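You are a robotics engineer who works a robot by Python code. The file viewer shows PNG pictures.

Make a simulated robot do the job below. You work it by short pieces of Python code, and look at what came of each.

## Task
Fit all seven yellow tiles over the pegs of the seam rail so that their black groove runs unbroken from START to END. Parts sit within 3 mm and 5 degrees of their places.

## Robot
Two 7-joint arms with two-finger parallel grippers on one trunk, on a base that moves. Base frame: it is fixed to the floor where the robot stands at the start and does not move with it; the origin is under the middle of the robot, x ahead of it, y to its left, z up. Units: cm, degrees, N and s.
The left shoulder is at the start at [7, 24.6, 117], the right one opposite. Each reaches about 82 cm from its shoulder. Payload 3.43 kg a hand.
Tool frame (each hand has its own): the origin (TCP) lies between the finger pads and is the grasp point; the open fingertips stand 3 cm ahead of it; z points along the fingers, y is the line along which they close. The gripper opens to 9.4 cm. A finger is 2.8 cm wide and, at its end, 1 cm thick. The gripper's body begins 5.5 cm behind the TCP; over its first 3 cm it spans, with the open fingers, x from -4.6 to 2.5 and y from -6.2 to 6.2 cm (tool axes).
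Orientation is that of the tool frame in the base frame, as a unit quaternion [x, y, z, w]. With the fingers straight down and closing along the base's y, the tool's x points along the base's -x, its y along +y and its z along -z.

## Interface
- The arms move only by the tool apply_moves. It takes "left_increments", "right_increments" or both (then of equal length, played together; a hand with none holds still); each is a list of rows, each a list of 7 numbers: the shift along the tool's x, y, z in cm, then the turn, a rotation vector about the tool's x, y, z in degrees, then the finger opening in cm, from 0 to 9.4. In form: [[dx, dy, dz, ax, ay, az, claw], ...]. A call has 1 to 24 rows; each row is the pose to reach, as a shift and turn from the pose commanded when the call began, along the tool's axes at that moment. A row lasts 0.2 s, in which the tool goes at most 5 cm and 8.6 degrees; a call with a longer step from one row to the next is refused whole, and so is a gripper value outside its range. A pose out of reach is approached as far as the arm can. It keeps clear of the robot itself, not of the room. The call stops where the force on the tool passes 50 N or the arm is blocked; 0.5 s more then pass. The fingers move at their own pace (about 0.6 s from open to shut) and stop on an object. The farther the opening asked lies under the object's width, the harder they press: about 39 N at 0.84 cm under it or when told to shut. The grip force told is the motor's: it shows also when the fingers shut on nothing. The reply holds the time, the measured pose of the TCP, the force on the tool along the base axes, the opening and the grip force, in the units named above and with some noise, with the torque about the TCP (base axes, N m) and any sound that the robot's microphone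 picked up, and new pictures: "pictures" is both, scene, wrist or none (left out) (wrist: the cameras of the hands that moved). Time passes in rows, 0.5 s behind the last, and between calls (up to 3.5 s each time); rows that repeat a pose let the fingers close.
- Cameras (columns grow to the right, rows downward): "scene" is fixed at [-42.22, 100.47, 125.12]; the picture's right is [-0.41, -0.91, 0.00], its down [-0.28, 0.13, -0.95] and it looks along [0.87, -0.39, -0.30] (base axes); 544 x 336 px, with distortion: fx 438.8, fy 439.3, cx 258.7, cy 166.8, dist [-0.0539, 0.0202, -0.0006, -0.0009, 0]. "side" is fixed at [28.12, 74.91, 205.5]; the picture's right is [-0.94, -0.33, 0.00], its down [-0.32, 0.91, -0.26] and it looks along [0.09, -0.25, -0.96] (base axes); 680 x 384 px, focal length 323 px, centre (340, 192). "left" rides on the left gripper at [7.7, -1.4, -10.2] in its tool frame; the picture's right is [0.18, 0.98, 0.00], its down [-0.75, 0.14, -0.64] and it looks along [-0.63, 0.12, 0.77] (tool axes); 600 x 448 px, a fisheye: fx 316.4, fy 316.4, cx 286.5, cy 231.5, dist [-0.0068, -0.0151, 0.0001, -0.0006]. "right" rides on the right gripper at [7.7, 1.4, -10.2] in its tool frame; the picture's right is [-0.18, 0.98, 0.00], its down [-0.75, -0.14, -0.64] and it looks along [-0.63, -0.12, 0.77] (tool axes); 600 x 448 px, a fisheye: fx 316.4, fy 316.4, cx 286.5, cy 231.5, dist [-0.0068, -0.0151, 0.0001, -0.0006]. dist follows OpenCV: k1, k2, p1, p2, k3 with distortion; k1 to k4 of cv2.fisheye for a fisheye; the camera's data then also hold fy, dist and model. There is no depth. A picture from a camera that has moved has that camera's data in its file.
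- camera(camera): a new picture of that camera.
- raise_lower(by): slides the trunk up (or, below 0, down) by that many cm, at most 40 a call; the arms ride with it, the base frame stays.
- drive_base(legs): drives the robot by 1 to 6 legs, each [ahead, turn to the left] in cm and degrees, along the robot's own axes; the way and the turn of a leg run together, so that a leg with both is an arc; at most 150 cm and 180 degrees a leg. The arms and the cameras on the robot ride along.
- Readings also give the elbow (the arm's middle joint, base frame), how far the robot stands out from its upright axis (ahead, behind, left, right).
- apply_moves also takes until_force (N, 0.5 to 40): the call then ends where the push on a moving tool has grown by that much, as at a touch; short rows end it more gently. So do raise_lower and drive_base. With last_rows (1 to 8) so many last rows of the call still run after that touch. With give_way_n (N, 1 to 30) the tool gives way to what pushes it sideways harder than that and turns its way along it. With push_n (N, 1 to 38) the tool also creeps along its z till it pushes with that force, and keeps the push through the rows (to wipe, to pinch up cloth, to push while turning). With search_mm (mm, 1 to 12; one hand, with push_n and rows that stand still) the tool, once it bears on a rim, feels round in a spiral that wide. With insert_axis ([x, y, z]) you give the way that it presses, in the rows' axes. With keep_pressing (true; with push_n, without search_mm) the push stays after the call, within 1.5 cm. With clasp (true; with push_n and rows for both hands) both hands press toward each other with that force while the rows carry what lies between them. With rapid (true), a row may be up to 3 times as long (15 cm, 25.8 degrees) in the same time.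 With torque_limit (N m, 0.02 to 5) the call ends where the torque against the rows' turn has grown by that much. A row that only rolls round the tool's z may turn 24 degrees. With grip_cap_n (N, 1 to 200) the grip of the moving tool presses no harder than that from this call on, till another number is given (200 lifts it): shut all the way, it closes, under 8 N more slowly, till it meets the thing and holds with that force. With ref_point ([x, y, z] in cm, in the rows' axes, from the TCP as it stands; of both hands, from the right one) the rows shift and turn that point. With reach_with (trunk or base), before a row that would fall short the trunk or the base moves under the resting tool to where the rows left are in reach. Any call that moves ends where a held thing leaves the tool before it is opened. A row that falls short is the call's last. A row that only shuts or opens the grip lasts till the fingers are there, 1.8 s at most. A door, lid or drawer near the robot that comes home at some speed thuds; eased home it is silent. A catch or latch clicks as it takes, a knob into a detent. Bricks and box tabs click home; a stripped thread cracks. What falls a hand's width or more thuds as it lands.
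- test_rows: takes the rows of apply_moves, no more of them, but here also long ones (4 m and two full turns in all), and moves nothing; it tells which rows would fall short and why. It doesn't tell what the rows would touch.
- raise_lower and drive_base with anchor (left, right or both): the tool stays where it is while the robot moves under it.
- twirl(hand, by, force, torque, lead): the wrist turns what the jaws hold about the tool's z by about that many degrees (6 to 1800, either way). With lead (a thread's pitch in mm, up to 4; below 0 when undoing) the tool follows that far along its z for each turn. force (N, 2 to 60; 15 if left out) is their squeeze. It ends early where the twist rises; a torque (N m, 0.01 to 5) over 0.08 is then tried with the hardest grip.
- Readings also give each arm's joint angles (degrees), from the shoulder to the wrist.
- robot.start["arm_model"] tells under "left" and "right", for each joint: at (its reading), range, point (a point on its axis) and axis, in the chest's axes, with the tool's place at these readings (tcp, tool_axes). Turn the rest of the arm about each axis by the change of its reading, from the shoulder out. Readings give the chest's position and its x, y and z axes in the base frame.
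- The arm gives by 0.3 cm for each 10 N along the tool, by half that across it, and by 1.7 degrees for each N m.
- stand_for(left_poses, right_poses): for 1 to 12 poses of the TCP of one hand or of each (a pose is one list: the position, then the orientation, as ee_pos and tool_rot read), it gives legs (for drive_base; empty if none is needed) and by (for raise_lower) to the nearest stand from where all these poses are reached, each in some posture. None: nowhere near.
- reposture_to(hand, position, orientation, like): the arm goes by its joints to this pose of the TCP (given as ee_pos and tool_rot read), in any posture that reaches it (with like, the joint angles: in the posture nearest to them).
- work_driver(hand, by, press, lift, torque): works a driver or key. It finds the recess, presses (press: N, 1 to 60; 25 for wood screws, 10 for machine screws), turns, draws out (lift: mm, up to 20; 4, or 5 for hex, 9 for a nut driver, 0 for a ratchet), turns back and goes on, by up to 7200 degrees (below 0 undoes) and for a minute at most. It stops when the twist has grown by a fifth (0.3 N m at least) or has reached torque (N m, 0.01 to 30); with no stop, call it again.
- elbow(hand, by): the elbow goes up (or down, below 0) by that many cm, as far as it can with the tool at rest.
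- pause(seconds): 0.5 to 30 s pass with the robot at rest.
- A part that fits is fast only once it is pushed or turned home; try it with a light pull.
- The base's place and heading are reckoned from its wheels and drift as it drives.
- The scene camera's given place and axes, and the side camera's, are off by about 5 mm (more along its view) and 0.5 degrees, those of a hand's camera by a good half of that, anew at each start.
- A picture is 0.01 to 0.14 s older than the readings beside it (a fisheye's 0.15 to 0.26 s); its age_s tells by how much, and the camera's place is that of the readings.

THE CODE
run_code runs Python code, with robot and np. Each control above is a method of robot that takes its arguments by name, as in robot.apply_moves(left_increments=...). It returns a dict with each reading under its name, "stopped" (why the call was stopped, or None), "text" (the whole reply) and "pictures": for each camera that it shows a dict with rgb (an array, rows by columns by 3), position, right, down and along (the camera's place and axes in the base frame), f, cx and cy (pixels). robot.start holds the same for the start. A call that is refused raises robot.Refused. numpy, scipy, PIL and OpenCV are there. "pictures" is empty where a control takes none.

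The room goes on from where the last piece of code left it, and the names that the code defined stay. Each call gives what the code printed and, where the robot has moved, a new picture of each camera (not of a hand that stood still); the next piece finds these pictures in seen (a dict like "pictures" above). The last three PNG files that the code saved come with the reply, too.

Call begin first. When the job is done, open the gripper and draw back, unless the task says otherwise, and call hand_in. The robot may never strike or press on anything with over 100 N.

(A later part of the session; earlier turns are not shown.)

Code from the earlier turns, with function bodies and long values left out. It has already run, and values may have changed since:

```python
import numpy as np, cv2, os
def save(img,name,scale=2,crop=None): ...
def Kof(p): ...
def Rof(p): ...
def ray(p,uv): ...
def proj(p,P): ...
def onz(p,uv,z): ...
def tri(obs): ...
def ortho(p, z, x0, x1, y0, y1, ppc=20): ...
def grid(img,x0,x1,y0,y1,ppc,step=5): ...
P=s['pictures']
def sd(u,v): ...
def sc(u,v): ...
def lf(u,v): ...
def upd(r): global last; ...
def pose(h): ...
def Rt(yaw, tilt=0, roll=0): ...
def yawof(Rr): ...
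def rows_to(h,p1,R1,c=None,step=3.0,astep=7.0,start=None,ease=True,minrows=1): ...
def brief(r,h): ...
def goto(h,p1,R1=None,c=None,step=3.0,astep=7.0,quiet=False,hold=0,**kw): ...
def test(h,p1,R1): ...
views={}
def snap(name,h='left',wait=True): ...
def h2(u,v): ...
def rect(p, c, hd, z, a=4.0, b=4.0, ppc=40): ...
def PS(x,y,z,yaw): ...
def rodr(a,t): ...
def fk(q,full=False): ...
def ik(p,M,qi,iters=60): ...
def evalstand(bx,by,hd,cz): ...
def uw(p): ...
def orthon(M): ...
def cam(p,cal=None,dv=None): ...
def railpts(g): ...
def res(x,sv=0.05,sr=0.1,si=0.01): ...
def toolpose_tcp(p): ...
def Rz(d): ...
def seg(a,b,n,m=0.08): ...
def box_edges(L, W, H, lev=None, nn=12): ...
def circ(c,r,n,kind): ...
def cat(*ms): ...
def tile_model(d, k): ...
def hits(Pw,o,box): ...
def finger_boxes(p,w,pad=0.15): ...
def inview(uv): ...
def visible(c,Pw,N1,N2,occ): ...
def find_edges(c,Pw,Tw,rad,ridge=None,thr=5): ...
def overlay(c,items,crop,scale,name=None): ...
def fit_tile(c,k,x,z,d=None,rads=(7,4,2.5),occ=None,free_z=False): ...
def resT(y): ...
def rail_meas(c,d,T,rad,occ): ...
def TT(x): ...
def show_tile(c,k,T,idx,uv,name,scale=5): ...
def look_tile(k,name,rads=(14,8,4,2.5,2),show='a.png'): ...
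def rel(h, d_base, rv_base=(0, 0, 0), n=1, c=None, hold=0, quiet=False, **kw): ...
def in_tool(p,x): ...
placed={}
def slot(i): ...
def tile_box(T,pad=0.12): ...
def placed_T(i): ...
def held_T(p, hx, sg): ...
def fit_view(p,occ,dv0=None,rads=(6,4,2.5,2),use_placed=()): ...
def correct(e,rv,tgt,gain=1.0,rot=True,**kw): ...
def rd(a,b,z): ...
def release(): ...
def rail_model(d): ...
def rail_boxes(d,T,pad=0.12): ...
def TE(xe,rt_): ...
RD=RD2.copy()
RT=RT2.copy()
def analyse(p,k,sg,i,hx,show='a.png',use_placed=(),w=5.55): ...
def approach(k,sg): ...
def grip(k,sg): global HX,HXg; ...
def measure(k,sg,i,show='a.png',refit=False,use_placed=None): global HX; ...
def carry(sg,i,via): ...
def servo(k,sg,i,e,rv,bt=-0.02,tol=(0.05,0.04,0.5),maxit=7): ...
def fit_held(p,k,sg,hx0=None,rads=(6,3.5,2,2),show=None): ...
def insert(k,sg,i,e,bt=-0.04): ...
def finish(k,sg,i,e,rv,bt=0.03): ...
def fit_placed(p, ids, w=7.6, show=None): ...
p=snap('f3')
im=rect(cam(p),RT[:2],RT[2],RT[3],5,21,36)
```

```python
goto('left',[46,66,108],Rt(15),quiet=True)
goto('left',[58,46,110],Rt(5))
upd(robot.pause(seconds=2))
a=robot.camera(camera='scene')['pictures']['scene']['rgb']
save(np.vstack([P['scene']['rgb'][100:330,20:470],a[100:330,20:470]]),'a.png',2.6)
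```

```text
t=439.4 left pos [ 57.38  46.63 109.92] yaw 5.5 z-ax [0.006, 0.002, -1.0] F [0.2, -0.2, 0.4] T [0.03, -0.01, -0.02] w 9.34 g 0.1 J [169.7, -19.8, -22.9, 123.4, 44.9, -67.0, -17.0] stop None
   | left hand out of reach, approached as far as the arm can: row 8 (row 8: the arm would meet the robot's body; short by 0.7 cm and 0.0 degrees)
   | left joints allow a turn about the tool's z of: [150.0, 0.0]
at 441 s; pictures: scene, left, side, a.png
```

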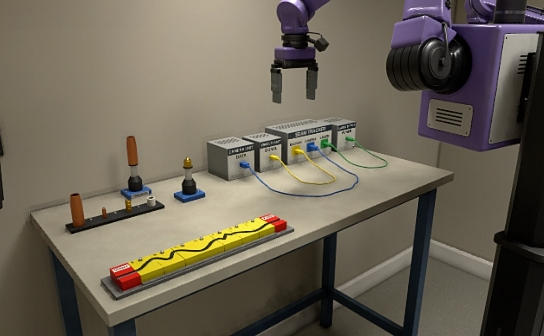

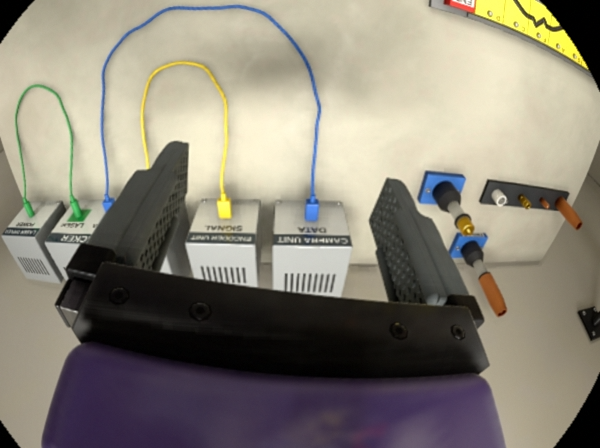

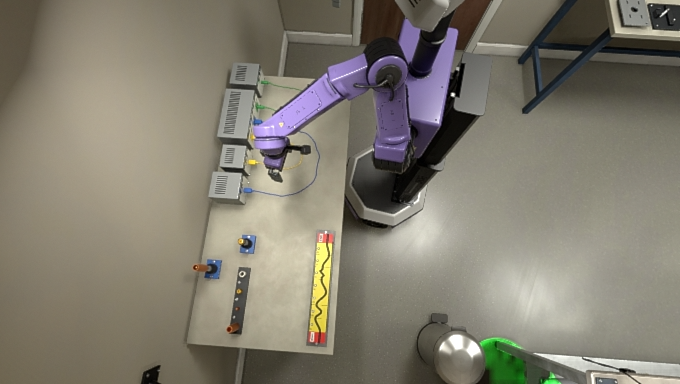

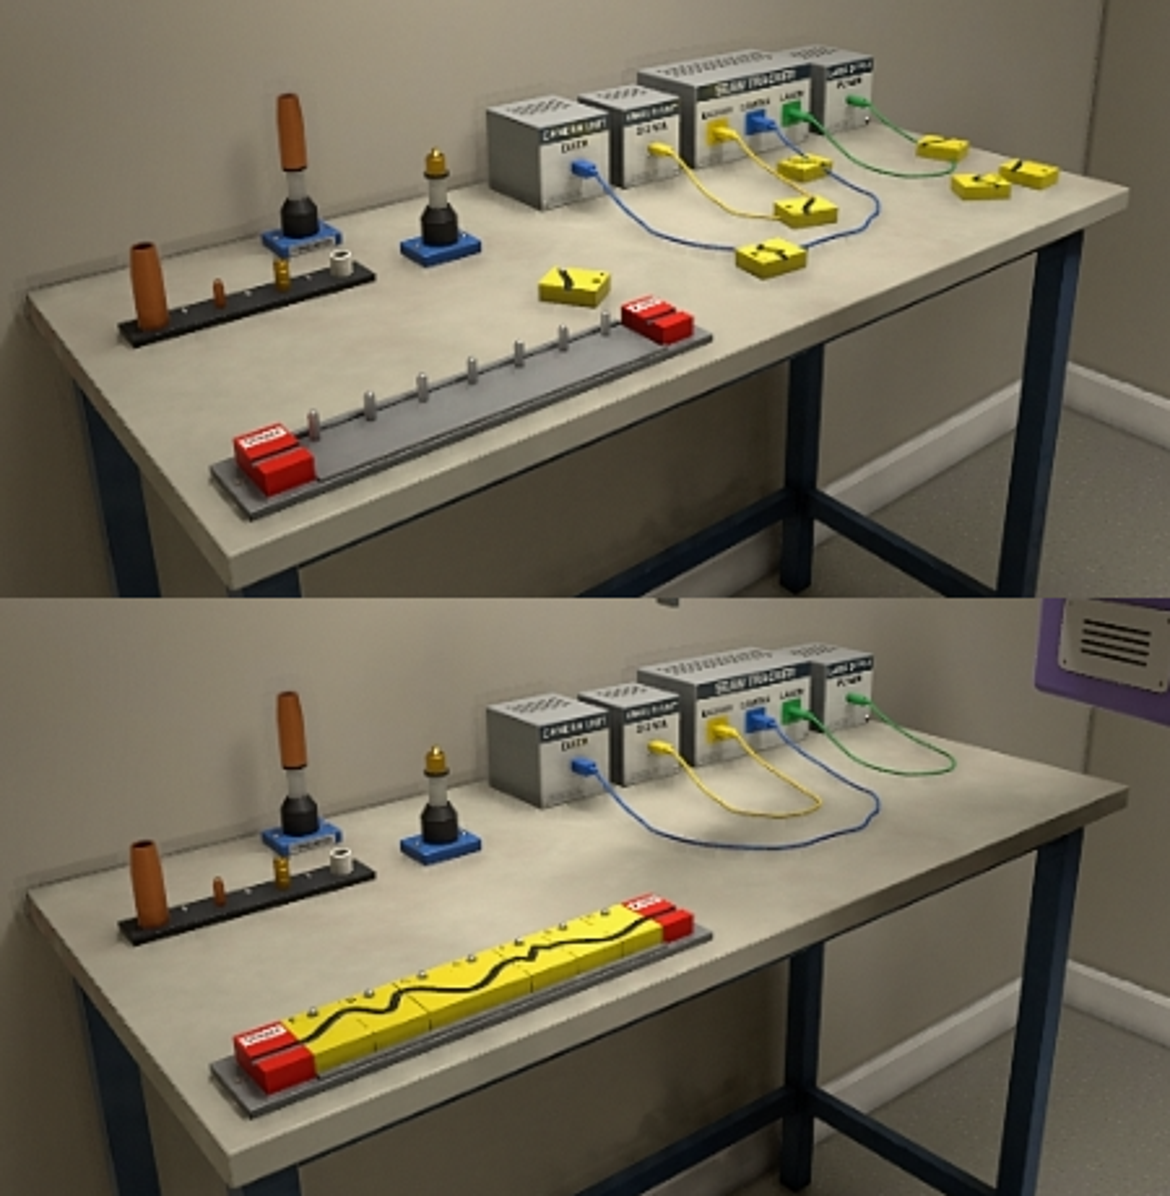

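Request:
hand_in()

```text
Handed in.
```

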